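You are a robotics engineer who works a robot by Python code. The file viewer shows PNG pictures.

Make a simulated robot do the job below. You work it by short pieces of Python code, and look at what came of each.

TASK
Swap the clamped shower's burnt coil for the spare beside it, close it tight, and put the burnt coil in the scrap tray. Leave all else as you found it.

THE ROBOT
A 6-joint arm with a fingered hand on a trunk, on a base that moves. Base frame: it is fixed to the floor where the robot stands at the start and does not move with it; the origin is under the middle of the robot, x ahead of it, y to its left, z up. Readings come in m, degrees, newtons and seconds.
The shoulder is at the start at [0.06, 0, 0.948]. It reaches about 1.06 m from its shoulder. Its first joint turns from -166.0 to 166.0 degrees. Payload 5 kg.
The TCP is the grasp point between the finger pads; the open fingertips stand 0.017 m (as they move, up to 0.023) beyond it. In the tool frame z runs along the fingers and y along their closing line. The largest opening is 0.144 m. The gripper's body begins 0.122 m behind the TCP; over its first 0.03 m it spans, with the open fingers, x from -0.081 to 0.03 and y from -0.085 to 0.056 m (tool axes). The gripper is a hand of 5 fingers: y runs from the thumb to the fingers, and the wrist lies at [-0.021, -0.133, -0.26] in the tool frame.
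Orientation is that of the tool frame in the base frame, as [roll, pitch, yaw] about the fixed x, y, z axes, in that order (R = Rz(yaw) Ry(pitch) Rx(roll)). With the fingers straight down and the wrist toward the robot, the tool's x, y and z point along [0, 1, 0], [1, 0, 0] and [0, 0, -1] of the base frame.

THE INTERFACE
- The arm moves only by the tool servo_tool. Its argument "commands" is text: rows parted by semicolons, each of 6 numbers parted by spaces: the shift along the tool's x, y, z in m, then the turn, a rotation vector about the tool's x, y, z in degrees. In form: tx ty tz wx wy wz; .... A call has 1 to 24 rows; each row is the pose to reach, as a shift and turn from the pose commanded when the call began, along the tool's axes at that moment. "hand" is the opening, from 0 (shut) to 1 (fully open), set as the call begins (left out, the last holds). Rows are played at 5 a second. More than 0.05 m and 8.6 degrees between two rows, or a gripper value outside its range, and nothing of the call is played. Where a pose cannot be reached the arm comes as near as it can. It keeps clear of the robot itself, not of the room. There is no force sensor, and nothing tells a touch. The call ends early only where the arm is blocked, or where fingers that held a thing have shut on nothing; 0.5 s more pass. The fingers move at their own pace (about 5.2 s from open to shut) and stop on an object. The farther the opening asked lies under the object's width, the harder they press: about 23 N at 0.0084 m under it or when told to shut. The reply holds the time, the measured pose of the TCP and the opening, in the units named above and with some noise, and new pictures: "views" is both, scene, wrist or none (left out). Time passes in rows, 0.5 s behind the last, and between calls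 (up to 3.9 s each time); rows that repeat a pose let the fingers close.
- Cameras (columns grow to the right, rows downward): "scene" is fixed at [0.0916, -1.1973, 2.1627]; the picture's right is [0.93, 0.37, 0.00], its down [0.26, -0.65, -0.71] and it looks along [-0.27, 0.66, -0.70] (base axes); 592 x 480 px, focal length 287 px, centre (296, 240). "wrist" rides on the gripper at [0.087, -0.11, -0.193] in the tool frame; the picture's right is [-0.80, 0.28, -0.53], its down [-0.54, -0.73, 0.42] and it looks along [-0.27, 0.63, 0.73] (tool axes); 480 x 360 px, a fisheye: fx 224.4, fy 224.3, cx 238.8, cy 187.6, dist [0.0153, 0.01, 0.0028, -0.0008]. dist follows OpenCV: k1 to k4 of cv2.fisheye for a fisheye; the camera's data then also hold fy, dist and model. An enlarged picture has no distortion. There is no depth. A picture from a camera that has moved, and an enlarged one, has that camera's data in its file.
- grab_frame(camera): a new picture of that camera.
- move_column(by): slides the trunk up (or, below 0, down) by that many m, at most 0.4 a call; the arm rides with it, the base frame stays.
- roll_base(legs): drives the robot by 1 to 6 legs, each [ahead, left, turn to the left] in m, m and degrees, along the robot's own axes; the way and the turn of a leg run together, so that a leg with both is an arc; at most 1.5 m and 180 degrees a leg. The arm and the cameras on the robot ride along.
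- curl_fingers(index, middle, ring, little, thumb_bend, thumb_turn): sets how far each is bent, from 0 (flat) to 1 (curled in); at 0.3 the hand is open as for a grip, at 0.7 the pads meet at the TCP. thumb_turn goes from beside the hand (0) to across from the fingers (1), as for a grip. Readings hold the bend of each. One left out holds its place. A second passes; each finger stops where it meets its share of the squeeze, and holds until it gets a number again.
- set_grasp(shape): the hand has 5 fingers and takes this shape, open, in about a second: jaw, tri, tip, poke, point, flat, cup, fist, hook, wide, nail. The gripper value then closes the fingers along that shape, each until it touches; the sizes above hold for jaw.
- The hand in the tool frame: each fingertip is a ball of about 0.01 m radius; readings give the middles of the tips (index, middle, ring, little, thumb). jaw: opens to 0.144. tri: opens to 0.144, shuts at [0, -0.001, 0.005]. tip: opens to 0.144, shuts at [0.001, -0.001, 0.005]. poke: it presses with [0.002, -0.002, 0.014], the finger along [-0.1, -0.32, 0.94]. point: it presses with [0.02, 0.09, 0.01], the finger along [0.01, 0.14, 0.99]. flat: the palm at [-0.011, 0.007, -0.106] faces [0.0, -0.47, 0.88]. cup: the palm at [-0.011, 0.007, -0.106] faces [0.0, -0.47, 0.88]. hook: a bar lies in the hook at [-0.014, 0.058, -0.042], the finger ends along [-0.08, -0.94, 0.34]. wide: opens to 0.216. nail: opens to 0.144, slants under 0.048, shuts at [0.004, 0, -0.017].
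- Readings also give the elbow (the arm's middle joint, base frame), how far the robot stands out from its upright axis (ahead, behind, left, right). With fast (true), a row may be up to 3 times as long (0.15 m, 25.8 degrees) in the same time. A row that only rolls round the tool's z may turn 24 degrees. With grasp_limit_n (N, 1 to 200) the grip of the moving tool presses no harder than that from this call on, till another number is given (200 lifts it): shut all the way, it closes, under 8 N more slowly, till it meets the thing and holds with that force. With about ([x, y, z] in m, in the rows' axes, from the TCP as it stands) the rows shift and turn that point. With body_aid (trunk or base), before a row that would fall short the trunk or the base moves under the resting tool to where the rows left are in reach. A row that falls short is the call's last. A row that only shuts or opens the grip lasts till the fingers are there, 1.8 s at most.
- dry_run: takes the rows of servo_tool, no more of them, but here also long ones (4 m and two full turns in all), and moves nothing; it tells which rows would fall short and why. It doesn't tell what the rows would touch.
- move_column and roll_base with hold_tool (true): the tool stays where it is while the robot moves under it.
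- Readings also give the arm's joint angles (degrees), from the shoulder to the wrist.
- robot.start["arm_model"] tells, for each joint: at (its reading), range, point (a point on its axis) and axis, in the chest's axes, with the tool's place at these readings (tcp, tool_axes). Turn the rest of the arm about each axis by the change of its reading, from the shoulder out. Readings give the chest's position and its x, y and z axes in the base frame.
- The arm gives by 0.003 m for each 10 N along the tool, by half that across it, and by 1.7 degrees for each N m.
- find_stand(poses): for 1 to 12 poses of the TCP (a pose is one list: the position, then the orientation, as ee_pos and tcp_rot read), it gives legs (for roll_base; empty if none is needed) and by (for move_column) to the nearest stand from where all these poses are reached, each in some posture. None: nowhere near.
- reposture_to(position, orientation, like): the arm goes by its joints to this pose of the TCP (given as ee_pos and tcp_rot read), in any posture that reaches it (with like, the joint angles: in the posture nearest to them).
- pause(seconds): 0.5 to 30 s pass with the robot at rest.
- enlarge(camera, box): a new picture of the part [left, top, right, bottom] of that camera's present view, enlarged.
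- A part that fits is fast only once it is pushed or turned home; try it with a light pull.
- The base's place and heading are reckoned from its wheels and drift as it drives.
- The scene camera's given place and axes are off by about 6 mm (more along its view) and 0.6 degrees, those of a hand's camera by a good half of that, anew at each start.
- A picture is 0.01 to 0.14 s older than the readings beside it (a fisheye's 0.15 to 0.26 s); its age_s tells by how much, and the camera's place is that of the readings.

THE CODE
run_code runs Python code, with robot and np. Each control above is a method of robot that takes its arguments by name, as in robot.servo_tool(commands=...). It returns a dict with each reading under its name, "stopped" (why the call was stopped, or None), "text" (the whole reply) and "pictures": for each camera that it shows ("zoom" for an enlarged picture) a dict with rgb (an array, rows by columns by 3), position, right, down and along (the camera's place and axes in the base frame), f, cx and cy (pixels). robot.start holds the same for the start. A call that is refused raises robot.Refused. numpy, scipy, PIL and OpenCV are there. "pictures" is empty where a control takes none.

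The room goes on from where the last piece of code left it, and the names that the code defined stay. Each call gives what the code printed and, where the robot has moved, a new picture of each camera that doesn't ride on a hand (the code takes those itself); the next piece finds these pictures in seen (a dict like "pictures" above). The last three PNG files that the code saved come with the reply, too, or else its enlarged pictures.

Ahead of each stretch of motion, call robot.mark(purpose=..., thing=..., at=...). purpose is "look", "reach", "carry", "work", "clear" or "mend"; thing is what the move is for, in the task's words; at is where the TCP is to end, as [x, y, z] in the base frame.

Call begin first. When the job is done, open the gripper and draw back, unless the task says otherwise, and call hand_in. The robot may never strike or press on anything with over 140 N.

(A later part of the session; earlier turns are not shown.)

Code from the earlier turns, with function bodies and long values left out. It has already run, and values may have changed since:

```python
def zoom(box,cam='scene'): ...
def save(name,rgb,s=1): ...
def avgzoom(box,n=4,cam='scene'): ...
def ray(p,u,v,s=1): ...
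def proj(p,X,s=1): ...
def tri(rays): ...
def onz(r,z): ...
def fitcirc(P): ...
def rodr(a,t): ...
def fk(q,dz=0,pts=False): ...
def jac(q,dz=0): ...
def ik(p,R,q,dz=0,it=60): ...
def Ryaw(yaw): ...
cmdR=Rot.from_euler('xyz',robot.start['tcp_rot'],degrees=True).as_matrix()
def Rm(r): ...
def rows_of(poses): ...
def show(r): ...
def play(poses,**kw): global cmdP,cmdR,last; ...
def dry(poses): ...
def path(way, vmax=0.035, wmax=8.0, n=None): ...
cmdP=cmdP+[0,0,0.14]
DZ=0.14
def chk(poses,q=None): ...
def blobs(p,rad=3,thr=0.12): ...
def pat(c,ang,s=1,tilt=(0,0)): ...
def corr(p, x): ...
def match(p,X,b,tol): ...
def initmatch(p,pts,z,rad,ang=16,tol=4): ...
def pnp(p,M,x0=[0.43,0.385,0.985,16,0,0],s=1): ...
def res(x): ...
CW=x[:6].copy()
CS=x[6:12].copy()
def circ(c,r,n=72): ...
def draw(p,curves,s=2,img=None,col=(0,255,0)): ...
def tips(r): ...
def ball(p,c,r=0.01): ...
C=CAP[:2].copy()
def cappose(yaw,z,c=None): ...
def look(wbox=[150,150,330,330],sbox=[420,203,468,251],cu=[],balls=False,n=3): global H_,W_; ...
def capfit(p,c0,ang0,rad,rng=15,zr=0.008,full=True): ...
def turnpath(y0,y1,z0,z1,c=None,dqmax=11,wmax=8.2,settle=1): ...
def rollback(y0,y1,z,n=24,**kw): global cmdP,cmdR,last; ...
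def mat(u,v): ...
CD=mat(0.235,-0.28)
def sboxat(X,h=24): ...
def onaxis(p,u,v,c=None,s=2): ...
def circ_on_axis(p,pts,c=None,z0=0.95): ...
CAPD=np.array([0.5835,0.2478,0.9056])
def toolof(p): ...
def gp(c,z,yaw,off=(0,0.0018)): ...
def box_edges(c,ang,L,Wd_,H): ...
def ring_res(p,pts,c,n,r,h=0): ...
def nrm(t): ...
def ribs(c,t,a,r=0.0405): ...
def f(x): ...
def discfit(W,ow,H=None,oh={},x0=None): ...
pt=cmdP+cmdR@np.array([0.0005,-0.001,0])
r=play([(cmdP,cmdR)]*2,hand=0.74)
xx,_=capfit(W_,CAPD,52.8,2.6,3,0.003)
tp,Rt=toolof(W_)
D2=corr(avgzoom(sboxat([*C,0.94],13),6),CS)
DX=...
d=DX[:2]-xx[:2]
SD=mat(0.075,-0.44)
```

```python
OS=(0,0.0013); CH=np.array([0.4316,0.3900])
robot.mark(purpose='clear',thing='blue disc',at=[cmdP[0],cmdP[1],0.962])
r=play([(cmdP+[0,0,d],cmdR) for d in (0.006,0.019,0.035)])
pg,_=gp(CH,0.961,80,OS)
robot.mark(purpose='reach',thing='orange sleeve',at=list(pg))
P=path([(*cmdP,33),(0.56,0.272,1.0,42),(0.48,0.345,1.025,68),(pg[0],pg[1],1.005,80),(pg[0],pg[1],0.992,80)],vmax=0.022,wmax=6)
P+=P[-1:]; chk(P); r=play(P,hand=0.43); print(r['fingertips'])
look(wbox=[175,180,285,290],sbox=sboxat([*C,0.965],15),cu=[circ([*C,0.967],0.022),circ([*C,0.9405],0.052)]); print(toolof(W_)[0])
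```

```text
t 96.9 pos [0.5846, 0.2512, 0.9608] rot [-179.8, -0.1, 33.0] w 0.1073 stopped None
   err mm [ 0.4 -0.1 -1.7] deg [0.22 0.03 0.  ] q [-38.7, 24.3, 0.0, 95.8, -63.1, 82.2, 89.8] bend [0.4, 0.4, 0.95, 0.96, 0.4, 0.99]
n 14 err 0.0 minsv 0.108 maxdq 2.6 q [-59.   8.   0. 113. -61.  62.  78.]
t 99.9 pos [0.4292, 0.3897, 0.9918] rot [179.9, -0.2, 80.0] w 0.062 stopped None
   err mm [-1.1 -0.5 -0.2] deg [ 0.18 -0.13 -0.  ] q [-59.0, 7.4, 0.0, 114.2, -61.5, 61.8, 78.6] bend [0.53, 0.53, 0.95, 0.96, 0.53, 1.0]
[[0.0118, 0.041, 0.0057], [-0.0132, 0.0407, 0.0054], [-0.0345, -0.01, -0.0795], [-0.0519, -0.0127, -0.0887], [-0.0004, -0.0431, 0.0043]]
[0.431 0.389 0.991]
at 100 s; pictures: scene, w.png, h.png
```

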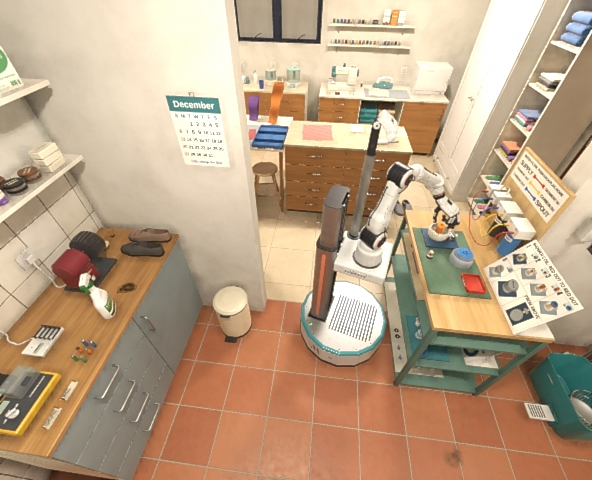

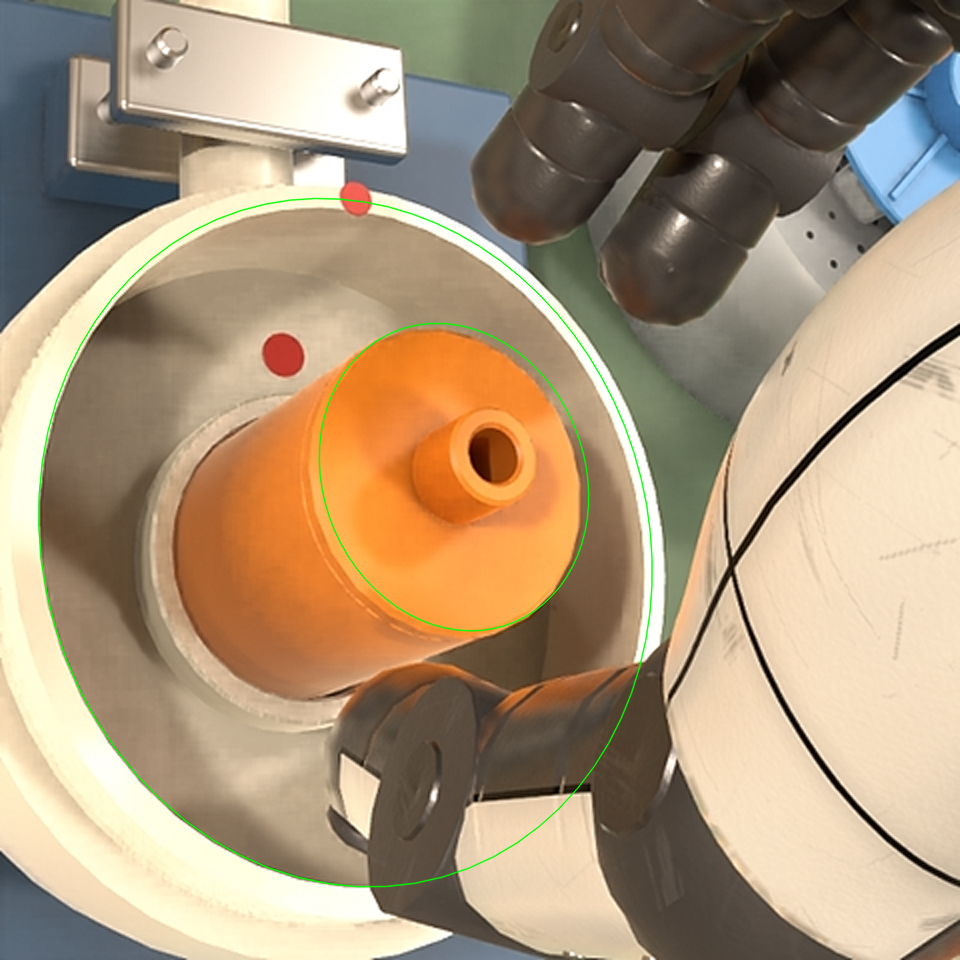

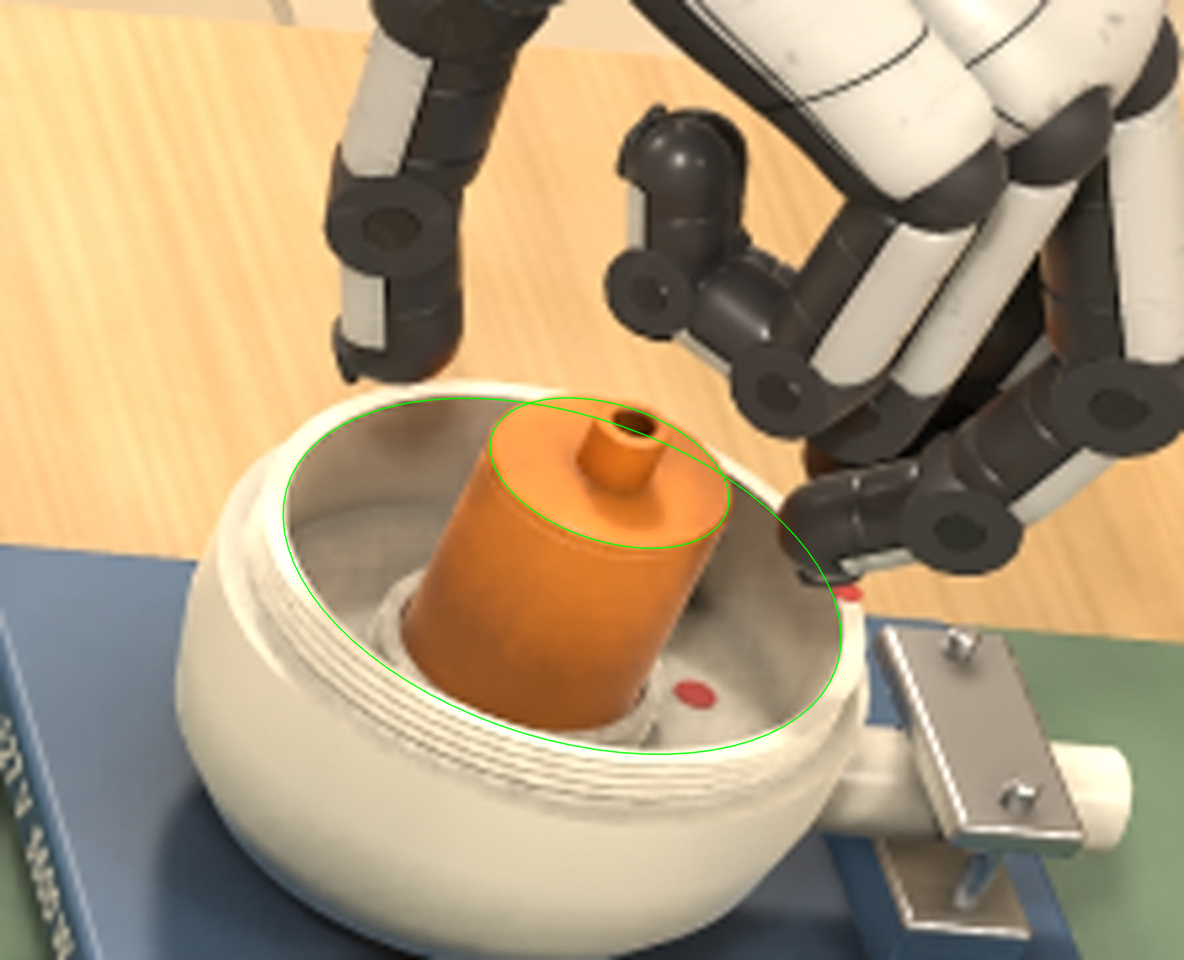

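```python
Ws,Hs=W_,H_
print('floor dot',tri([ray(Ws,283,354,2),ray(Hs,694,694,2)]),'rim dot',tri([ray(Ws,355,199,2),ray(D2,878,495,2)]),'stub',tri([ray(Ws,493,455,2),ray(D2,665,327,2)]))
r=play([gp(CH,zz,80,OS) for zz in (0.986,0.976,0.967,0.963,0.962)])
r=play([(cmdP,cmdR)]*3,hand=0.15,grasp_limit_n=14); print(r['fingertips'])
look(wbox=[185,170,295,280],sbox=sboxat([*C,0.965],15)); print(toolof(W_)[0])
```

```text
floor dot (array([0.4662, 0.4002, 0.911 ]), [0.0008173580650687432, 0.0008173580650688095]) rim dot (array([0.4834, 0.4051, 0.9407]), [0.0012017703109274093, 0.0012017703109275751]) stub (array([0.4318, 0.391 , 0.9787]), [0.0007232937640076466, 0.0007232937640076992])
t 101.1 pos [0.4302, 0.3894, 0.962] rot [180.0, -0.2, 80.0] w 0.062 stopped None
   err mm [-0.1 -0.8  0. ] deg [ 0.2  -0.03  0.  ] q [-58.9, 9.7, 0.0, 115.9, -62.6, 58.4, 83.2] bend [0.53, 0.53, 0.95, 0.96, 0.53, 1.0]
t 102.8 pos [0.4305, 0.3894, 0.9621] rot [180.0, -0.2, 80.0] w 0.0365 stopped None
   err mm [ 0.2 -0.8  0.1] deg [ 0.2  -0.03  0.  ] q [-58.9, 9.7, 0.0, 115.9, -62.7, 58.4, 83.3] bend [0.59, 0.6, 1.0, 1.0, 0.59, 1.0]
[[0.012, 0.029, 0.0055], [-0.0116, 0.028, 0.0057], [-0.0362, -0.0089, -0.0895], [-0.0512, -0.009, -0.0986], [0.0002, -0.0296, 0.0044]]
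[0.4316 0.39   0.9629]
at 103 s; pictures: scene, w.png, h.png
```

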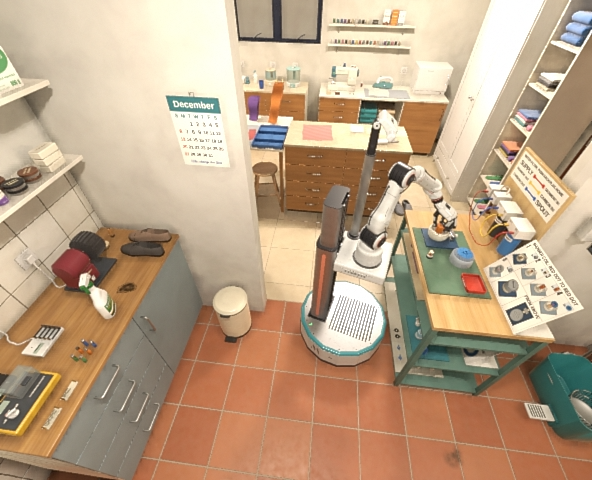

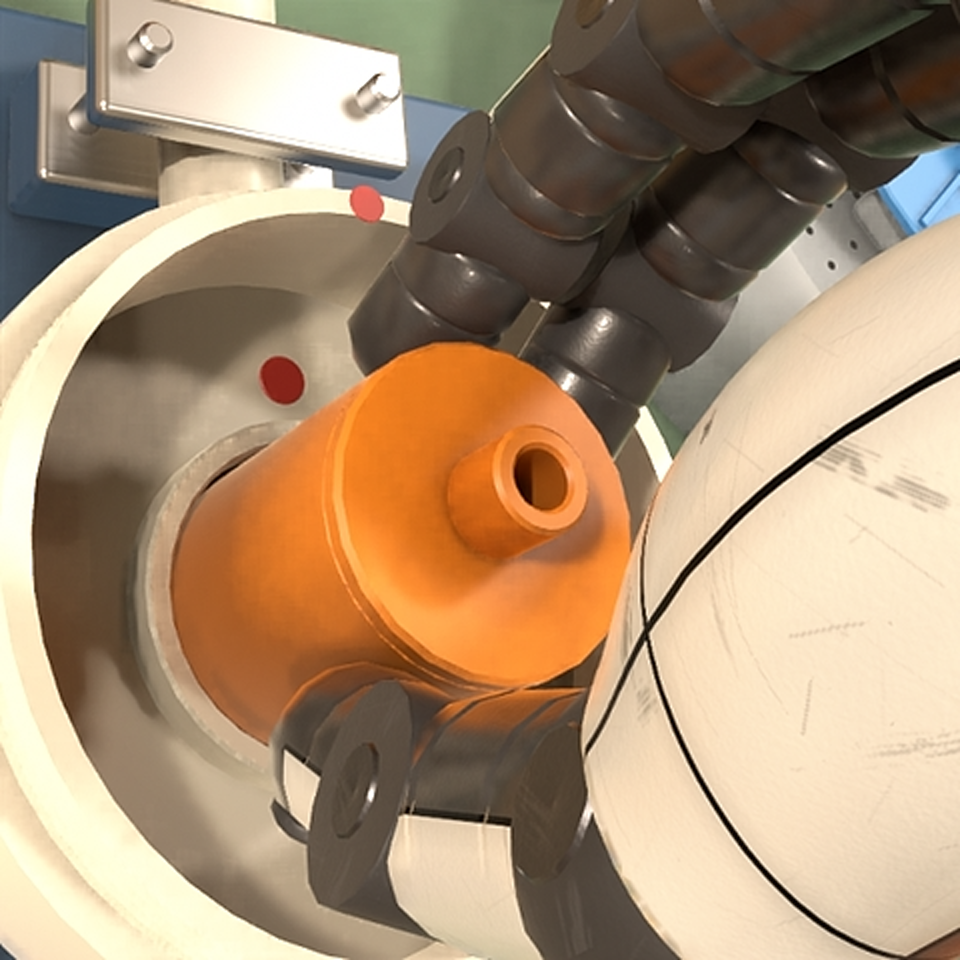

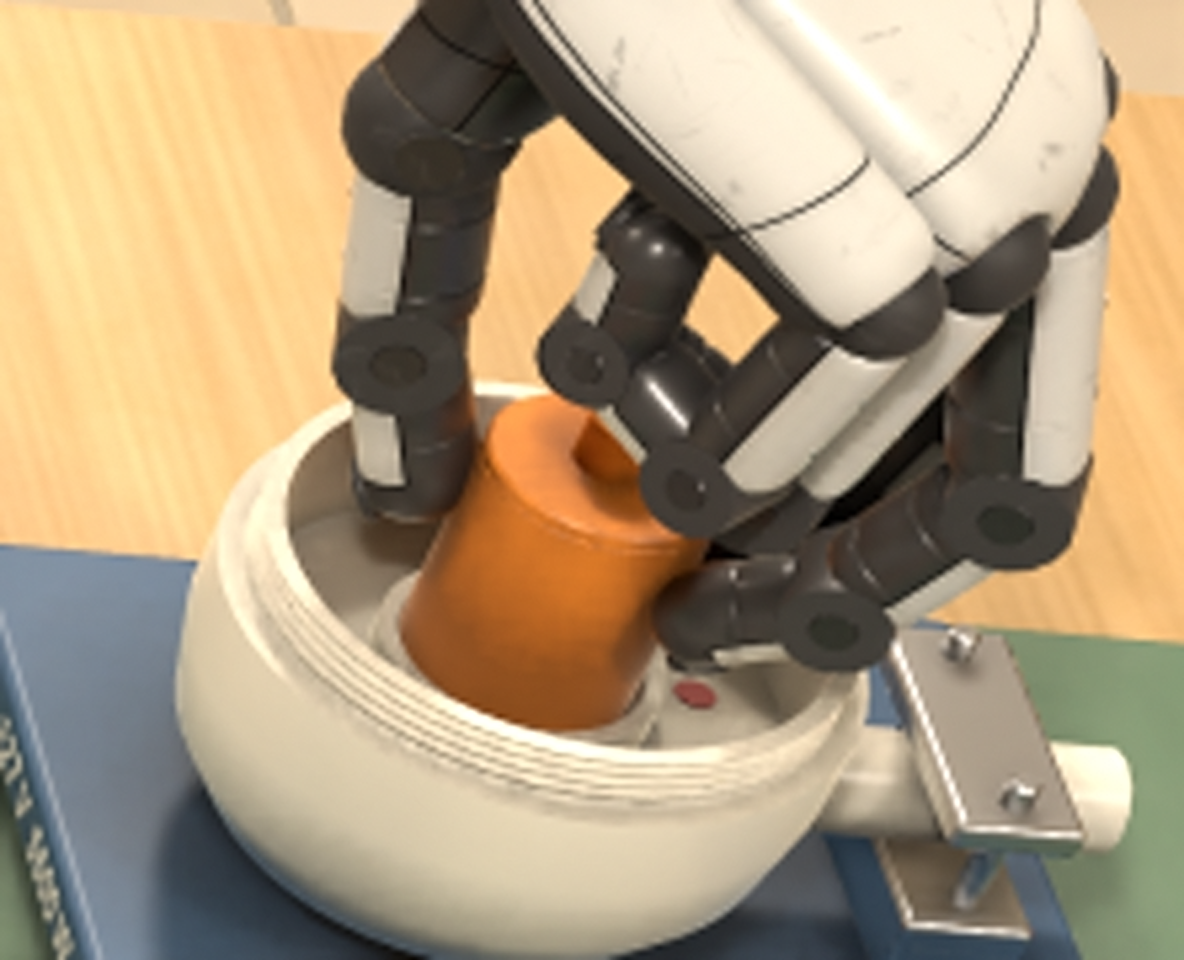

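```python
Wsg,Hsg=W_,H_; SLV_TCP=cmdP.copy()
robot.mark(purpose='carry',thing='orange sleeve',at=list(gp(SD,0.898,20,OS)[0]))
r=play([gp(CH,0.962+d,80,OS) for d in (0.002,0.006,0.012,0.021,0.032,0.044,0.055,0.063,0.067,0.067)]); print(r['fingertips'])
look(wbox=[175,180,285,290],sbox=sboxat([*C,0.975],15)); print(toolof(W_)[0])
```

```text
t 105.3 pos [0.4304, 0.3893, 1.0294] rot [180.0, -0.2, 80.0] w 0.0375 stopped None
   err mm [ 0.1 -0.9  0.4] deg [ 0.2  -0.03  0.  ] q [-58.9, 5.0, 0.0, 111.4, -60.3, 66.4, 72.6] bend [0.59, 0.6, 1.0, 1.0, 0.59, 1.0]
[[0.012, 0.029, 0.0055], [-0.0116, 0.028, 0.0057], [-0.0355, -0.007, -0.0927], [-0.053, -0.0073, -0.1], [0.0002, -0.0296, 0.0044]]
[0.4296 0.3888 1.0289]
at 105 s; pictures: scene, w.png, h.png
```

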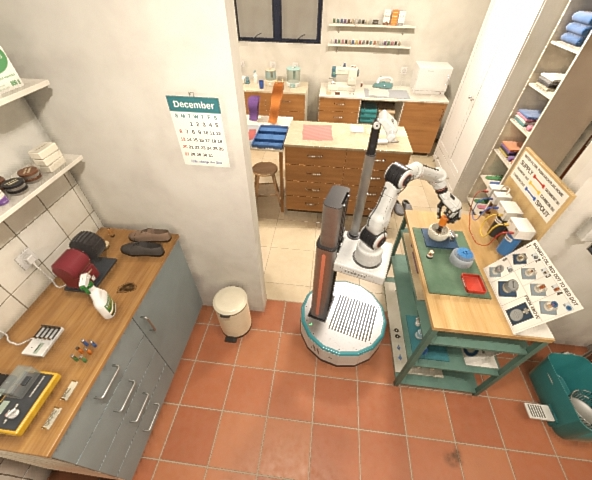

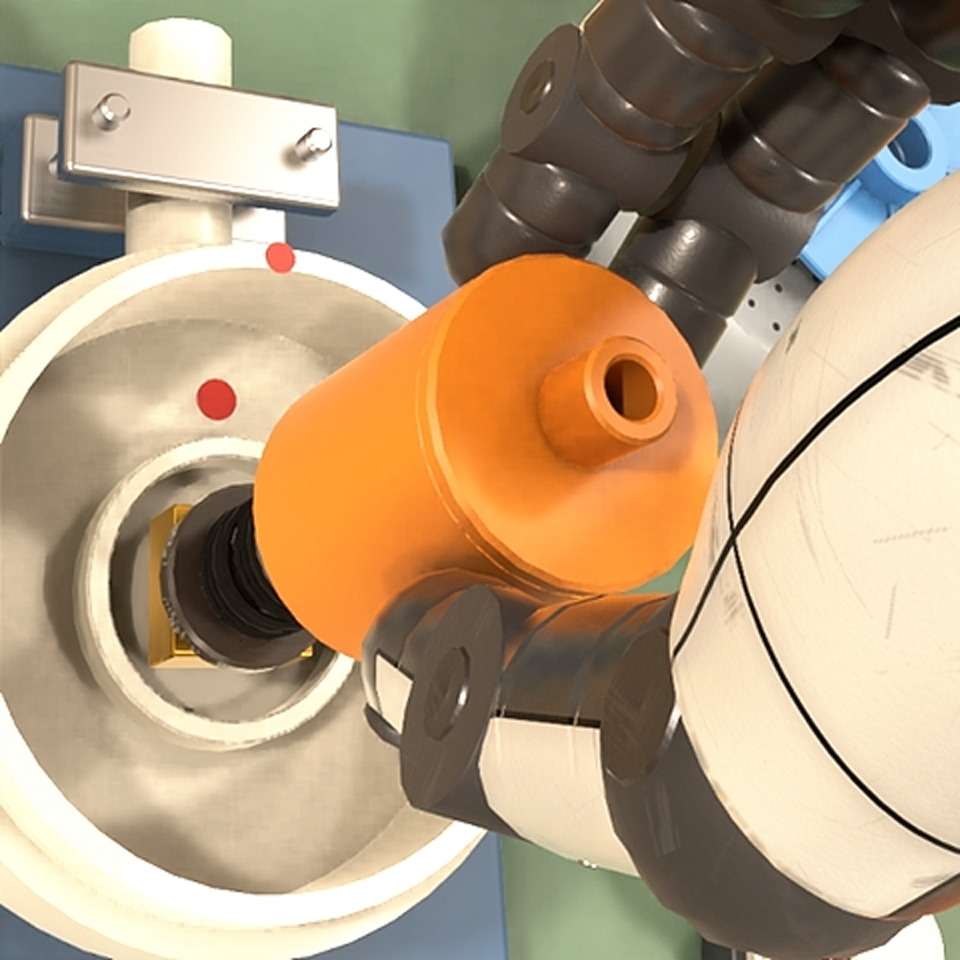

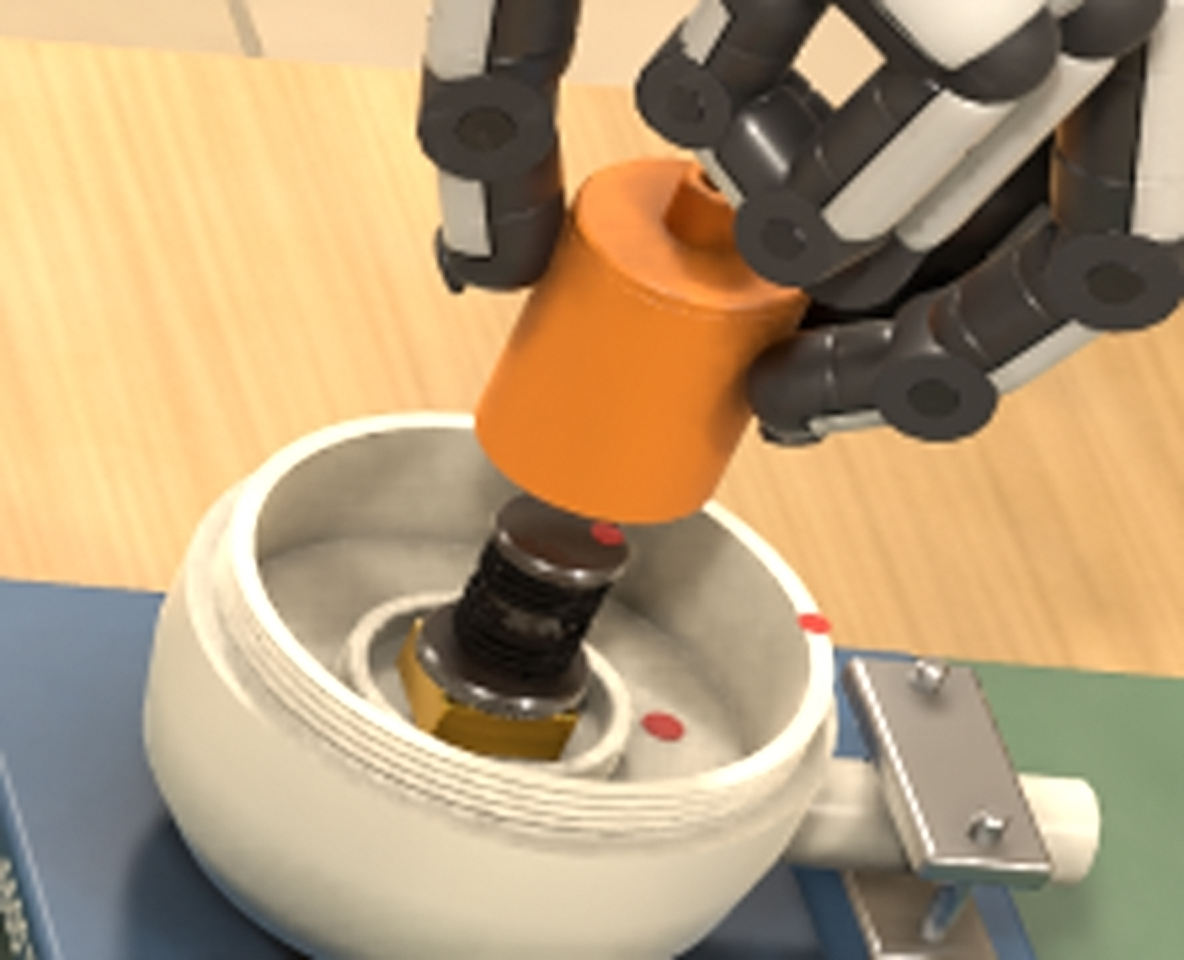

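```python
Wsl,Hsl=W_,H_
print('sleeve bottom',circ_on_axis(H_,[(476,425),(492,462),(540,497),(600,519),(650,523),(700,508)],z0=0.98))
SD=mat(0.08,-0.425); pd,_=gp(SD,0.8985,20,OS)
robot.mark(purpose='carry',thing='orange sleeve',at=list(pd))
P=path([(*cmdP,80),(0.445,0.28,1.027,58),(0.468,0.11,0.985,27),(pd[0],pd[1],0.935,20),(pd[0],pd[1],0.912,20)],vmax=0.028,wmax=6)+[gp(SD,zz,20,OS) for zz in (0.905,0.9005,0.8985,0.8985)]
chk(P); r=play(P); print(r['fingertips'])
look(wbox=[175,180,285,290],sbox=sboxat([*SD,0.89],15)); print(toolof(W_)[0])
D3=corr(avgzoom(sboxat([*C,0.935],11),6),CS); save('d.png',D3['rgb'],2)
```

```text
sleeve bottom (array([0.9816, 0.0226]), np.float64(0.0013202321475736314))
n 19 err 0.0 minsv 0.117 maxdq 4.3 q [-28.   9.   0. 128. -63.  68. 109.]
t 109.1 pos [0.4758, 0.0692, 0.8982] rot [180.0, 0.2, 20.0] w 0.0358 stopped None
   err mm [-0.8 -2.1 -0.3] deg [-0.07  0.19  0.  ] q [-28.2, 8.2, 0.0, 128.8, -63.1, 68.5, 108.5] bend [0.6, 0.6, 1.0, 1.0, 0.6, 1.0]
[[0.0126, 0.028, 0.0061], [-0.0122, 0.0268, 0.0054], [-0.036, -0.0053, -0.0926], [-0.053, -0.0073, -0.1], [0.0002, -0.0296, 0.0044]]
[0.4762 0.0689 0.8984]
at 109 s; pictures: scene, w.png, h.png, d.png
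```

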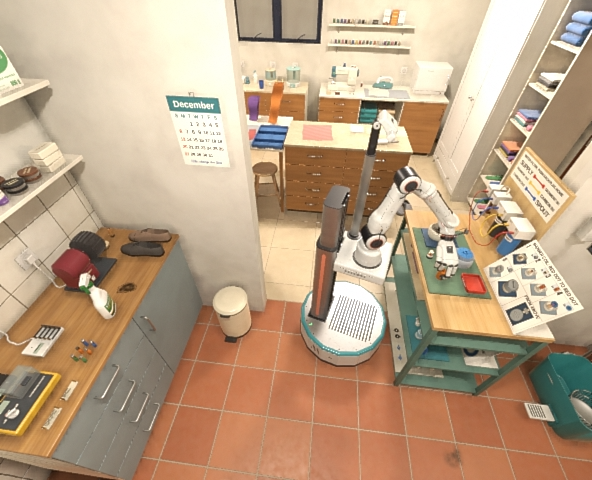

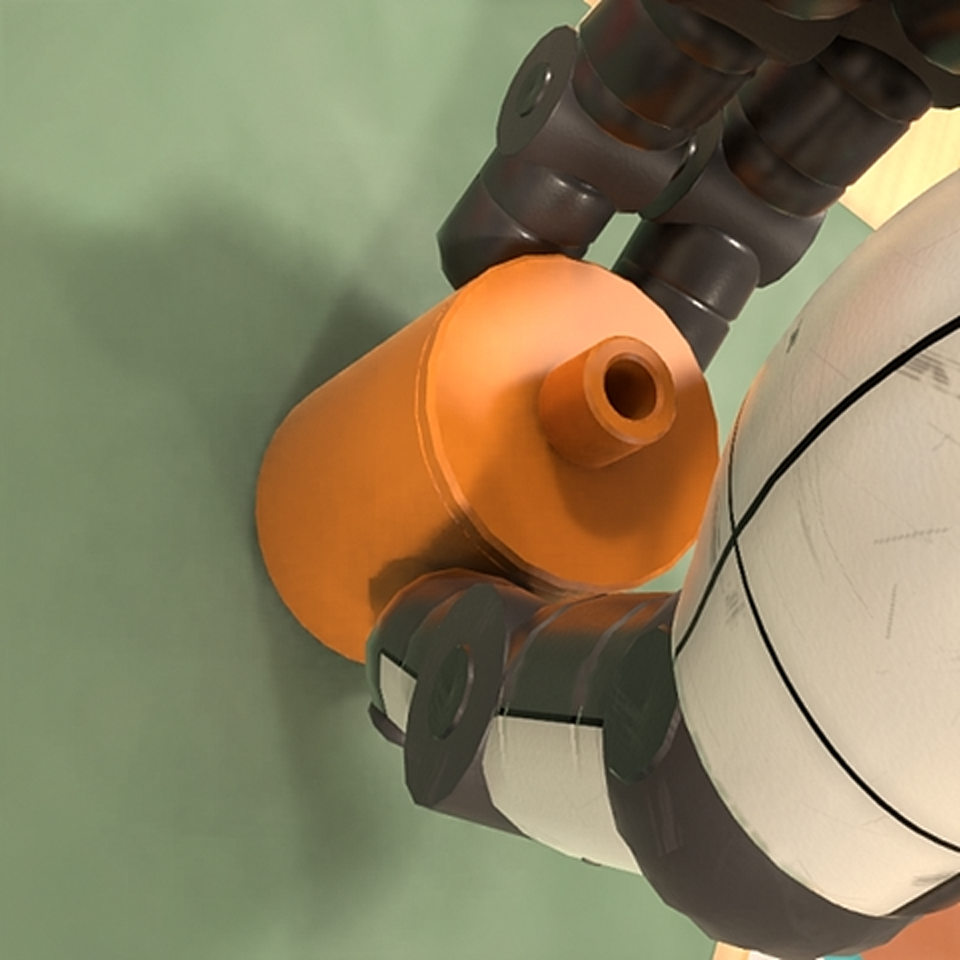

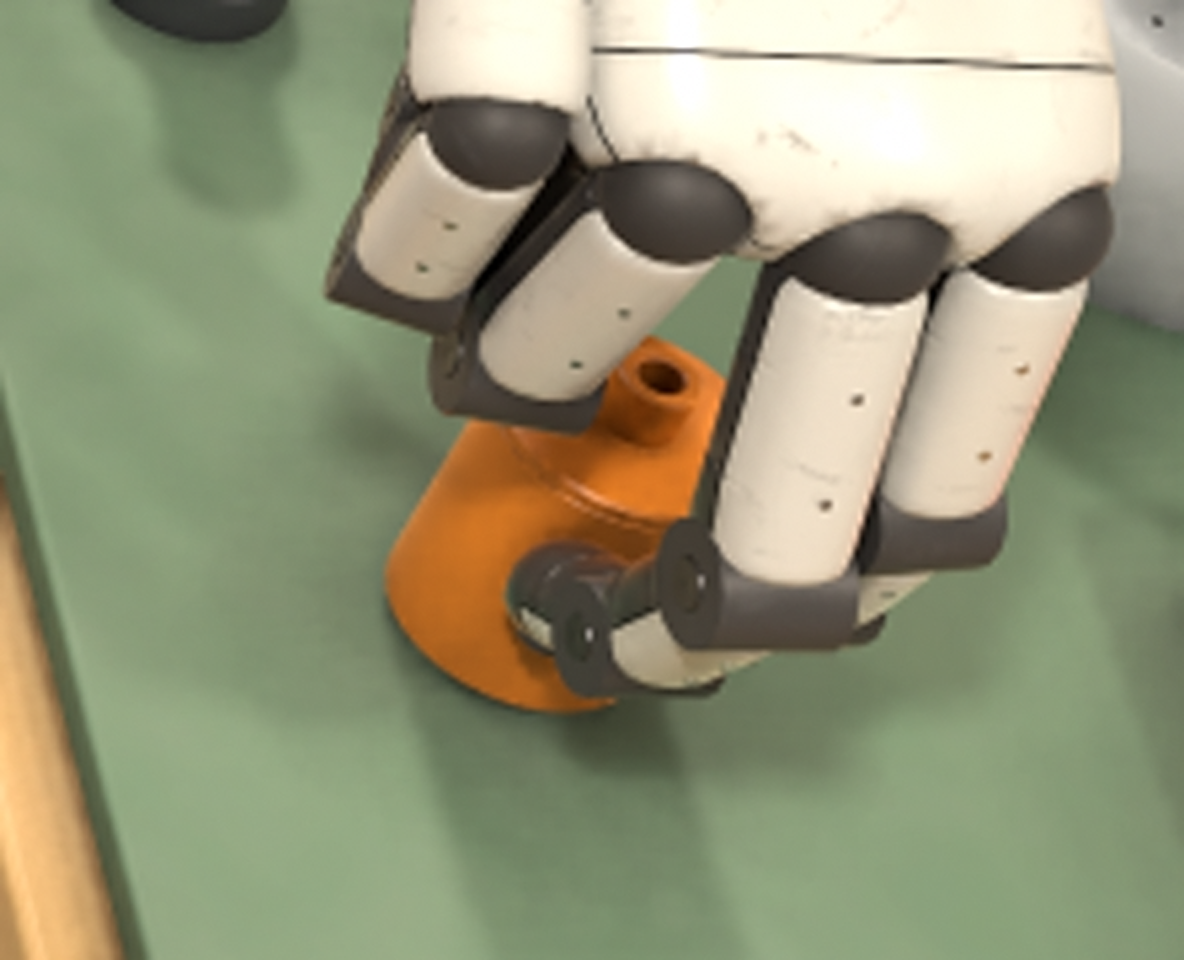

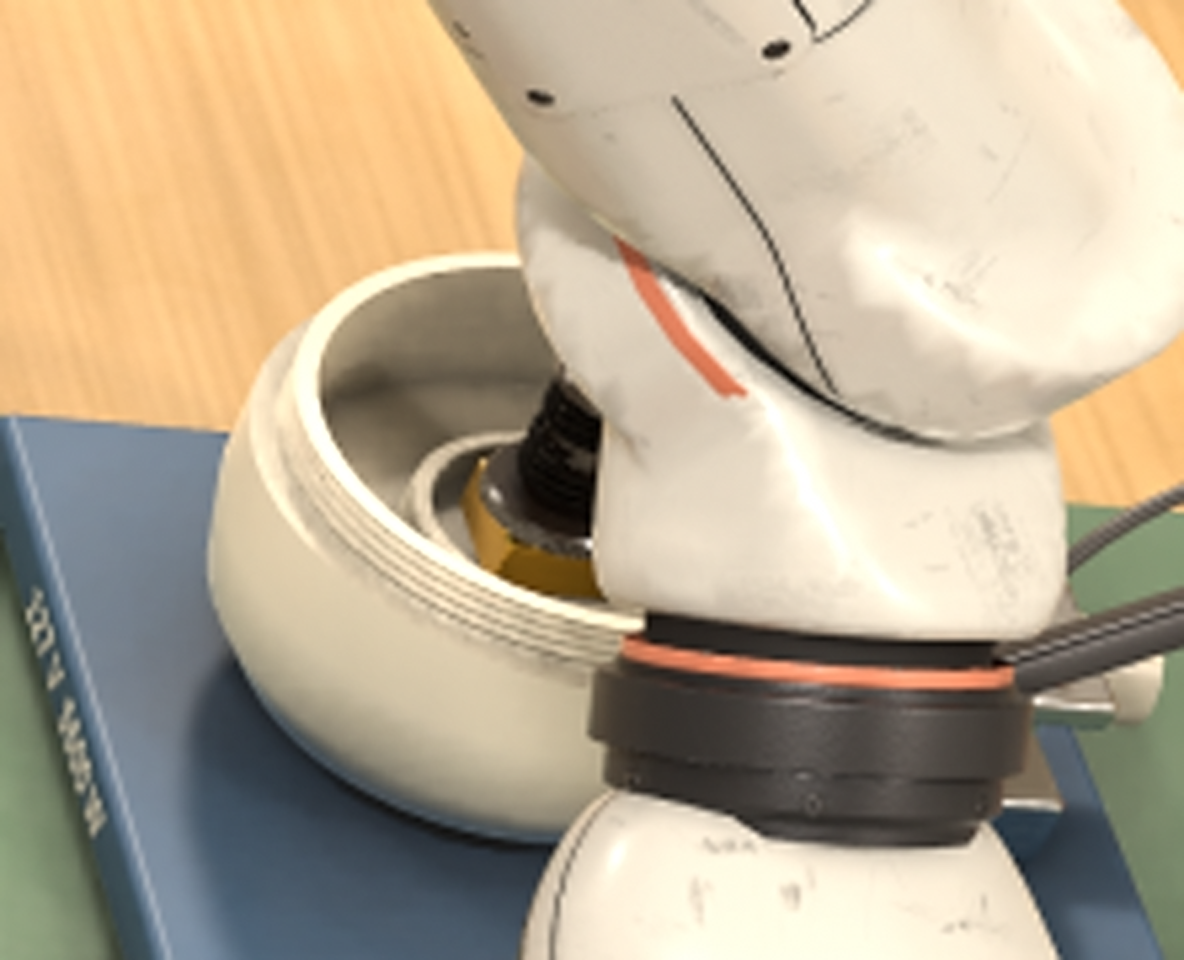

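```python
print('coil top',onaxis(Hsl,563,538))
SLV_SET=cmdP.copy()
robot.mark(purpose='clear',thing='orange sleeve',at=[cmdP[0],cmdP[1],0.945])
r=play([(cmdP,cmdR)],hand=0.42); print(r['fingertips'])
Wsd=corr(avgzoom([175,180,285,290],cam='wrist'),CW); Hsd=corr(avgzoom(sboxat([*SD,0.89],15)),CS)
assert r['gripper_width']>0.052
r=play([(cmdP+[0,0,d],cmdR) for d in (0.007,0.022,0.042)])
OC=(0,0.0015); pg,_=gp(CH,0.956,80,OC)
robot.mark(purpose='reach',thing='burnt coil',at=list(pg))
P=path([(*cmdP,20),(0.47,0.11,0.985,28),(0.445,0.31,1.02,66),(pg[0],pg[1],1.003,80),(pg[0],pg[1],0.99,80)],vmax=0.033,wmax=7)
P+=P[-1:]; chk(P); r=play(P,hand=0.27); print(r['fingertips'])
look(wbox=[180,195,270,285],sbox=sboxat([*C,0.955],12)); print(toolof(W_)[0])
Hs2=corr(avgzoom(sboxat([*SD,0.89],15)),CS); save('d.png',np.hstack([Wsd['rgb'],Hs2['rgb']]))
```

```text
coil top [0.4327 0.3899 0.9583]
t 110.8 pos [0.4758, 0.0692, 0.8985] rot [180.0, 0.2, 20.0] w 0.0591 stopped None
   err mm [-0.8 -2.1  0. ] deg [-0.07  0.19  0.  ] q [-28.1, 8.1, 0.0, 128.8, -63.1, 68.5, 108.4] bend [0.53, 0.53, 0.95, 0.97, 0.53, 1.0]
[[0.0128, 0.041, 0.0059], [-0.0132, 0.0402, 0.0059], [-0.0341, -0.0102, -0.0802], [-0.0521, -0.0115, -0.0892], [0.0008, -0.042, 0.0042]]
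t 111.9 pos [0.476, 0.07, 0.9401] rot [180.0, 0.2, 20.0] w 0.0591 stopped None
   err mm [-0.6 -1.3 -0.4] deg [-0.07  0.19  0.  ] q [-28.2, 3.8, 0.0, 126.9, -62.6, 74.2, 101.6] bend [0.53, 0.53, 0.95, 0.96, 0.53, 1.0]
n 14 err 0.0 minsv 0.112 maxdq 4.3 q [-59.   8.   0. 114. -62.  62.  79.]
t 115.1 pos [0.4305, 0.3906, 0.9905] rot [-179.9, 0.0, 80.0] w 0.0383 stopped None
   err mm [0.4 0.3 0.5] deg [ 0.02  0.1  -0.  ] q [-59.0, 7.8, 0.0, 113.9, -61.4, 61.9, 78.5] bend [0.59, 0.6, 0.95, 0.96, 0.6, 1.0]
[[0.0141, 0.0289, 0.0052], [-0.0125, 0.0293, 0.0049], [-0.0352, -0.0098, -0.0792], [-0.0517, -0.0127, -0.0883], [-0.0003, -0.0305, 0.0048]]
[0.4308 0.3908 0.9894]
at 115 s; pictures: scene, w.png, h.png, d.png
```

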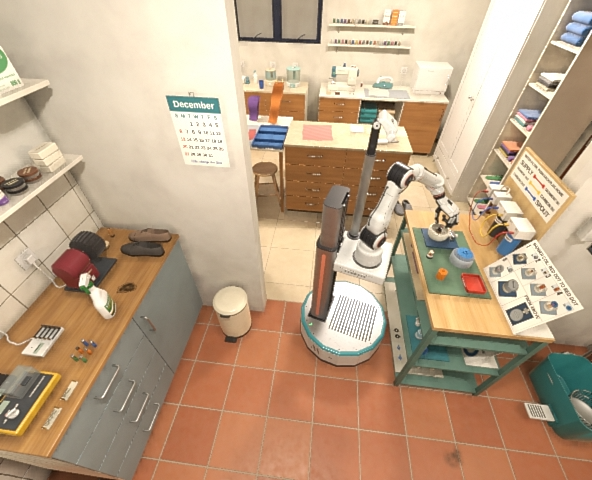

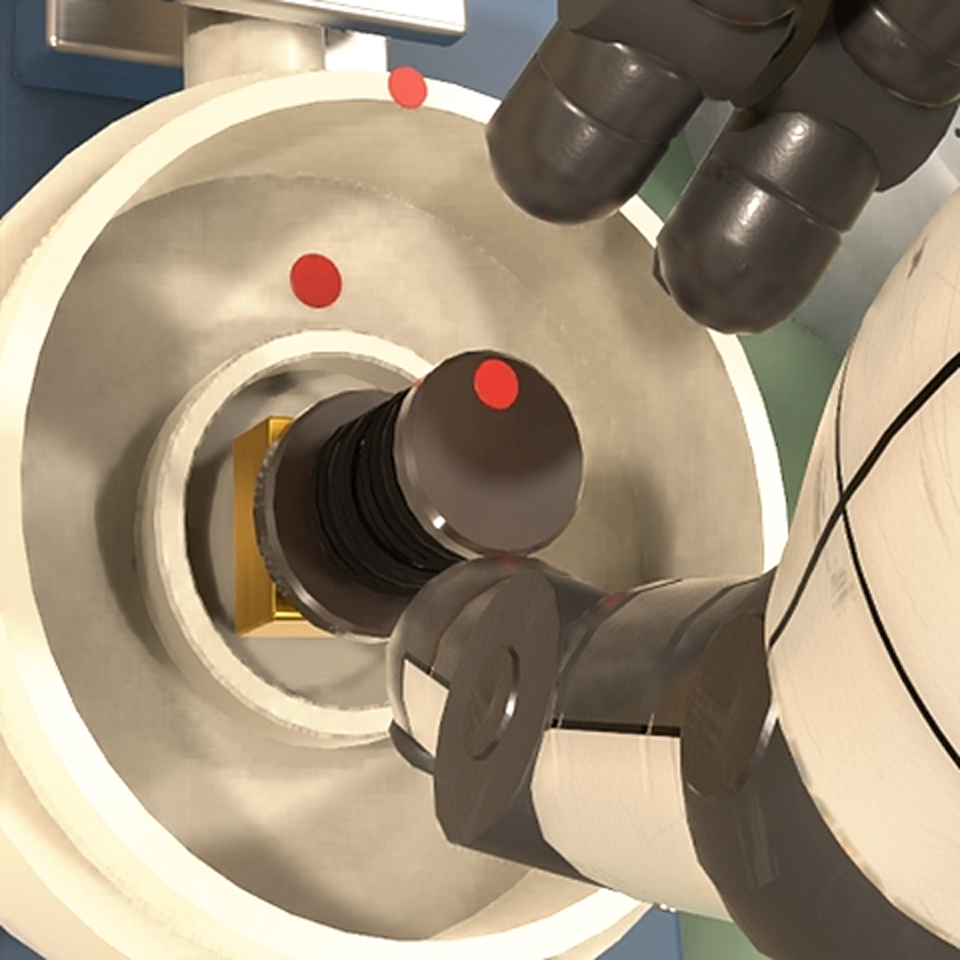

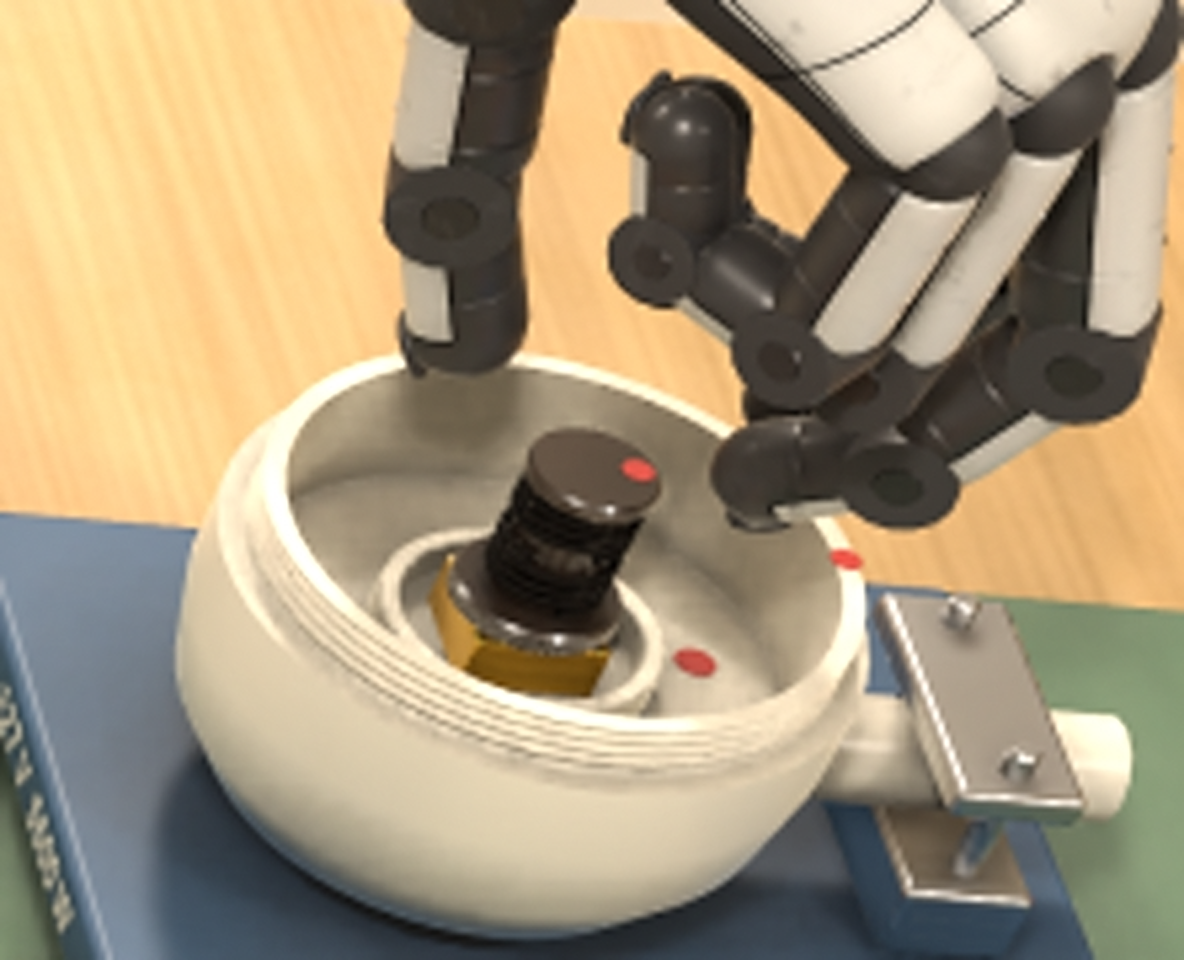

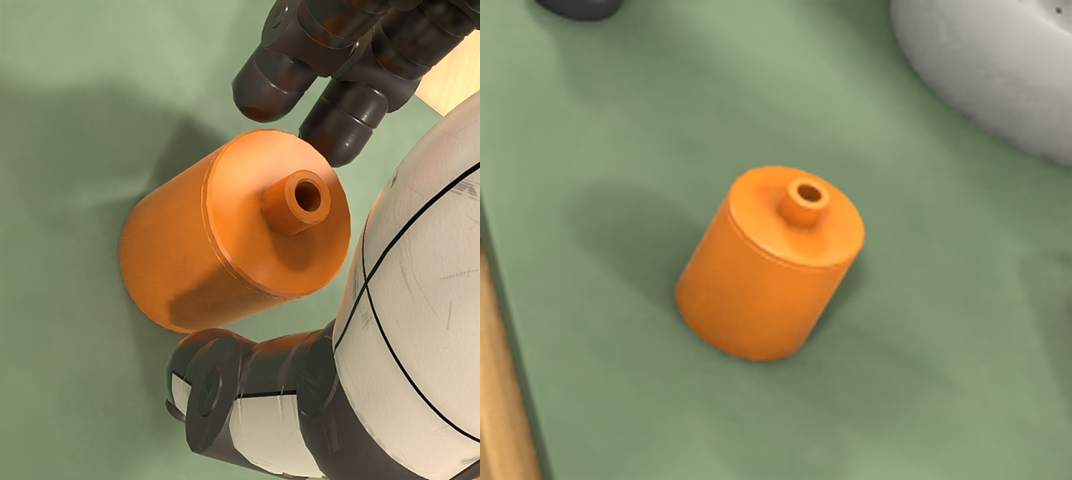

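```python
Wb,Hb=W_,H_
tp,Rt=toolof(W_)
def onx(p,u,v,x):
    o,d=ray(p,u,v,2); o=Rt.T@(o-tp); d=Rt.T@d; return o+d*(x-o[0])/d[0]
print('DIP',onx(Hb,900,483,-0.0225),onx(Hb,955,492,-0.0225),onx(Hb,885,524,-0.0225),'tip',onx(Hb,765,470,-0.0125),'PIP',onx(Hb,1075,373,-0.024))
print('dot',tri([ray(Wb,496,384,2),ray(Hb,638,469,2)]),'floor',tri([ray(Wb,316,280,2),ray(Hb,695,662,2)]),'rim',tri([ray(Wb,407,87,2),ray(Hb,846,559,2)]))
print('top',fitcirc([onz(ray(Wb,u,v,2),0.958) for u,v in [(480,351),(540,372),(580,440),(570,515),(520,550),(445,520),(410,440),(430,377)]]))
print('socket',tri([ray(Wb,273,618,2),ray(Hb,446,557,2)]))
```

```text
DIP [-0.0225  0.0496 -0.0068] [-0.0225  0.0587 -0.009 ] [-0.0225  0.0506  0.0032] tip [-0.0125  0.0282  0.008 ] PIP [-0.024   0.0671 -0.0442]
dot (array([0.4393, 0.3917, 0.9604]), [0.0005045489968530131, 0.0005045489968531172]) floor (array([0.4663, 0.3993, 0.9119]), [0.0006643651049838783, 0.0006643651049840939]) rim (array([0.4836, 0.4042, 0.9417]), [0.0007046113261330493, 0.0007046113261330632])
top (array([0.4322, 0.3886]), np.float64(0.011870094350611997), np.float64(0.00014073395929249888))
socket (array([0.4158, 0.3982, 0.9232]), [0.00039844349731456237, 0.00039844349731461343])
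at 115 s; pictures: none, as the robot has not moved
```

```python
CH=np.array([0.4317,0.3894])
r=play([gp(CH,zz,80,OC) for zz in (0.983,0.971,0.960,0.955,0.9535)])
r=play([(cmdP,cmdR)]*3,hand=0.0,grasp_limit_n=20); print(r['fingertips'])
look(wbox=[195,175,285,265],sbox=sboxat([*C,0.955],12)); print(toolof(W_)[0])
```

```text
t 116.5 pos [0.4297, 0.3879, 0.953] rot [-179.9, -0.1, 80.0] w 0.0383 stopped None
   err mm [-0.5 -1.8 -0.5] deg [0.12 0.08 0.  ] q [-58.9, 10.4, 0.0, 116.4, -63.0, 57.5, 84.6] bend [0.59, 0.6, 0.95, 0.96, 0.6, 1.0]
t 118.8 pos [0.4293, 0.388, 0.9532] rot [-179.9, -0.1, 79.9] w 0.0126 stopped None
   err mm [-0.9 -1.7 -0.3] deg [ 0.12  0.08 -0.1 ] q [-58.9, 10.3, 0.0, 116.4, -62.9, 57.5, 84.5] bend [0.65, 0.67, 1.0, 1.0, 0.67, 1.0]
[[0.013, 0.0187, 0.006], [-0.0122, 0.0167, 0.0053], [-0.0355, -0.0096, -0.0905], [-0.0518, -0.0082, -0.098], [0.0004, -0.0169, 0.0037]]
[0.43   0.3884 0.9539]
at 119 s; pictures: scene, w.png, h.png
```

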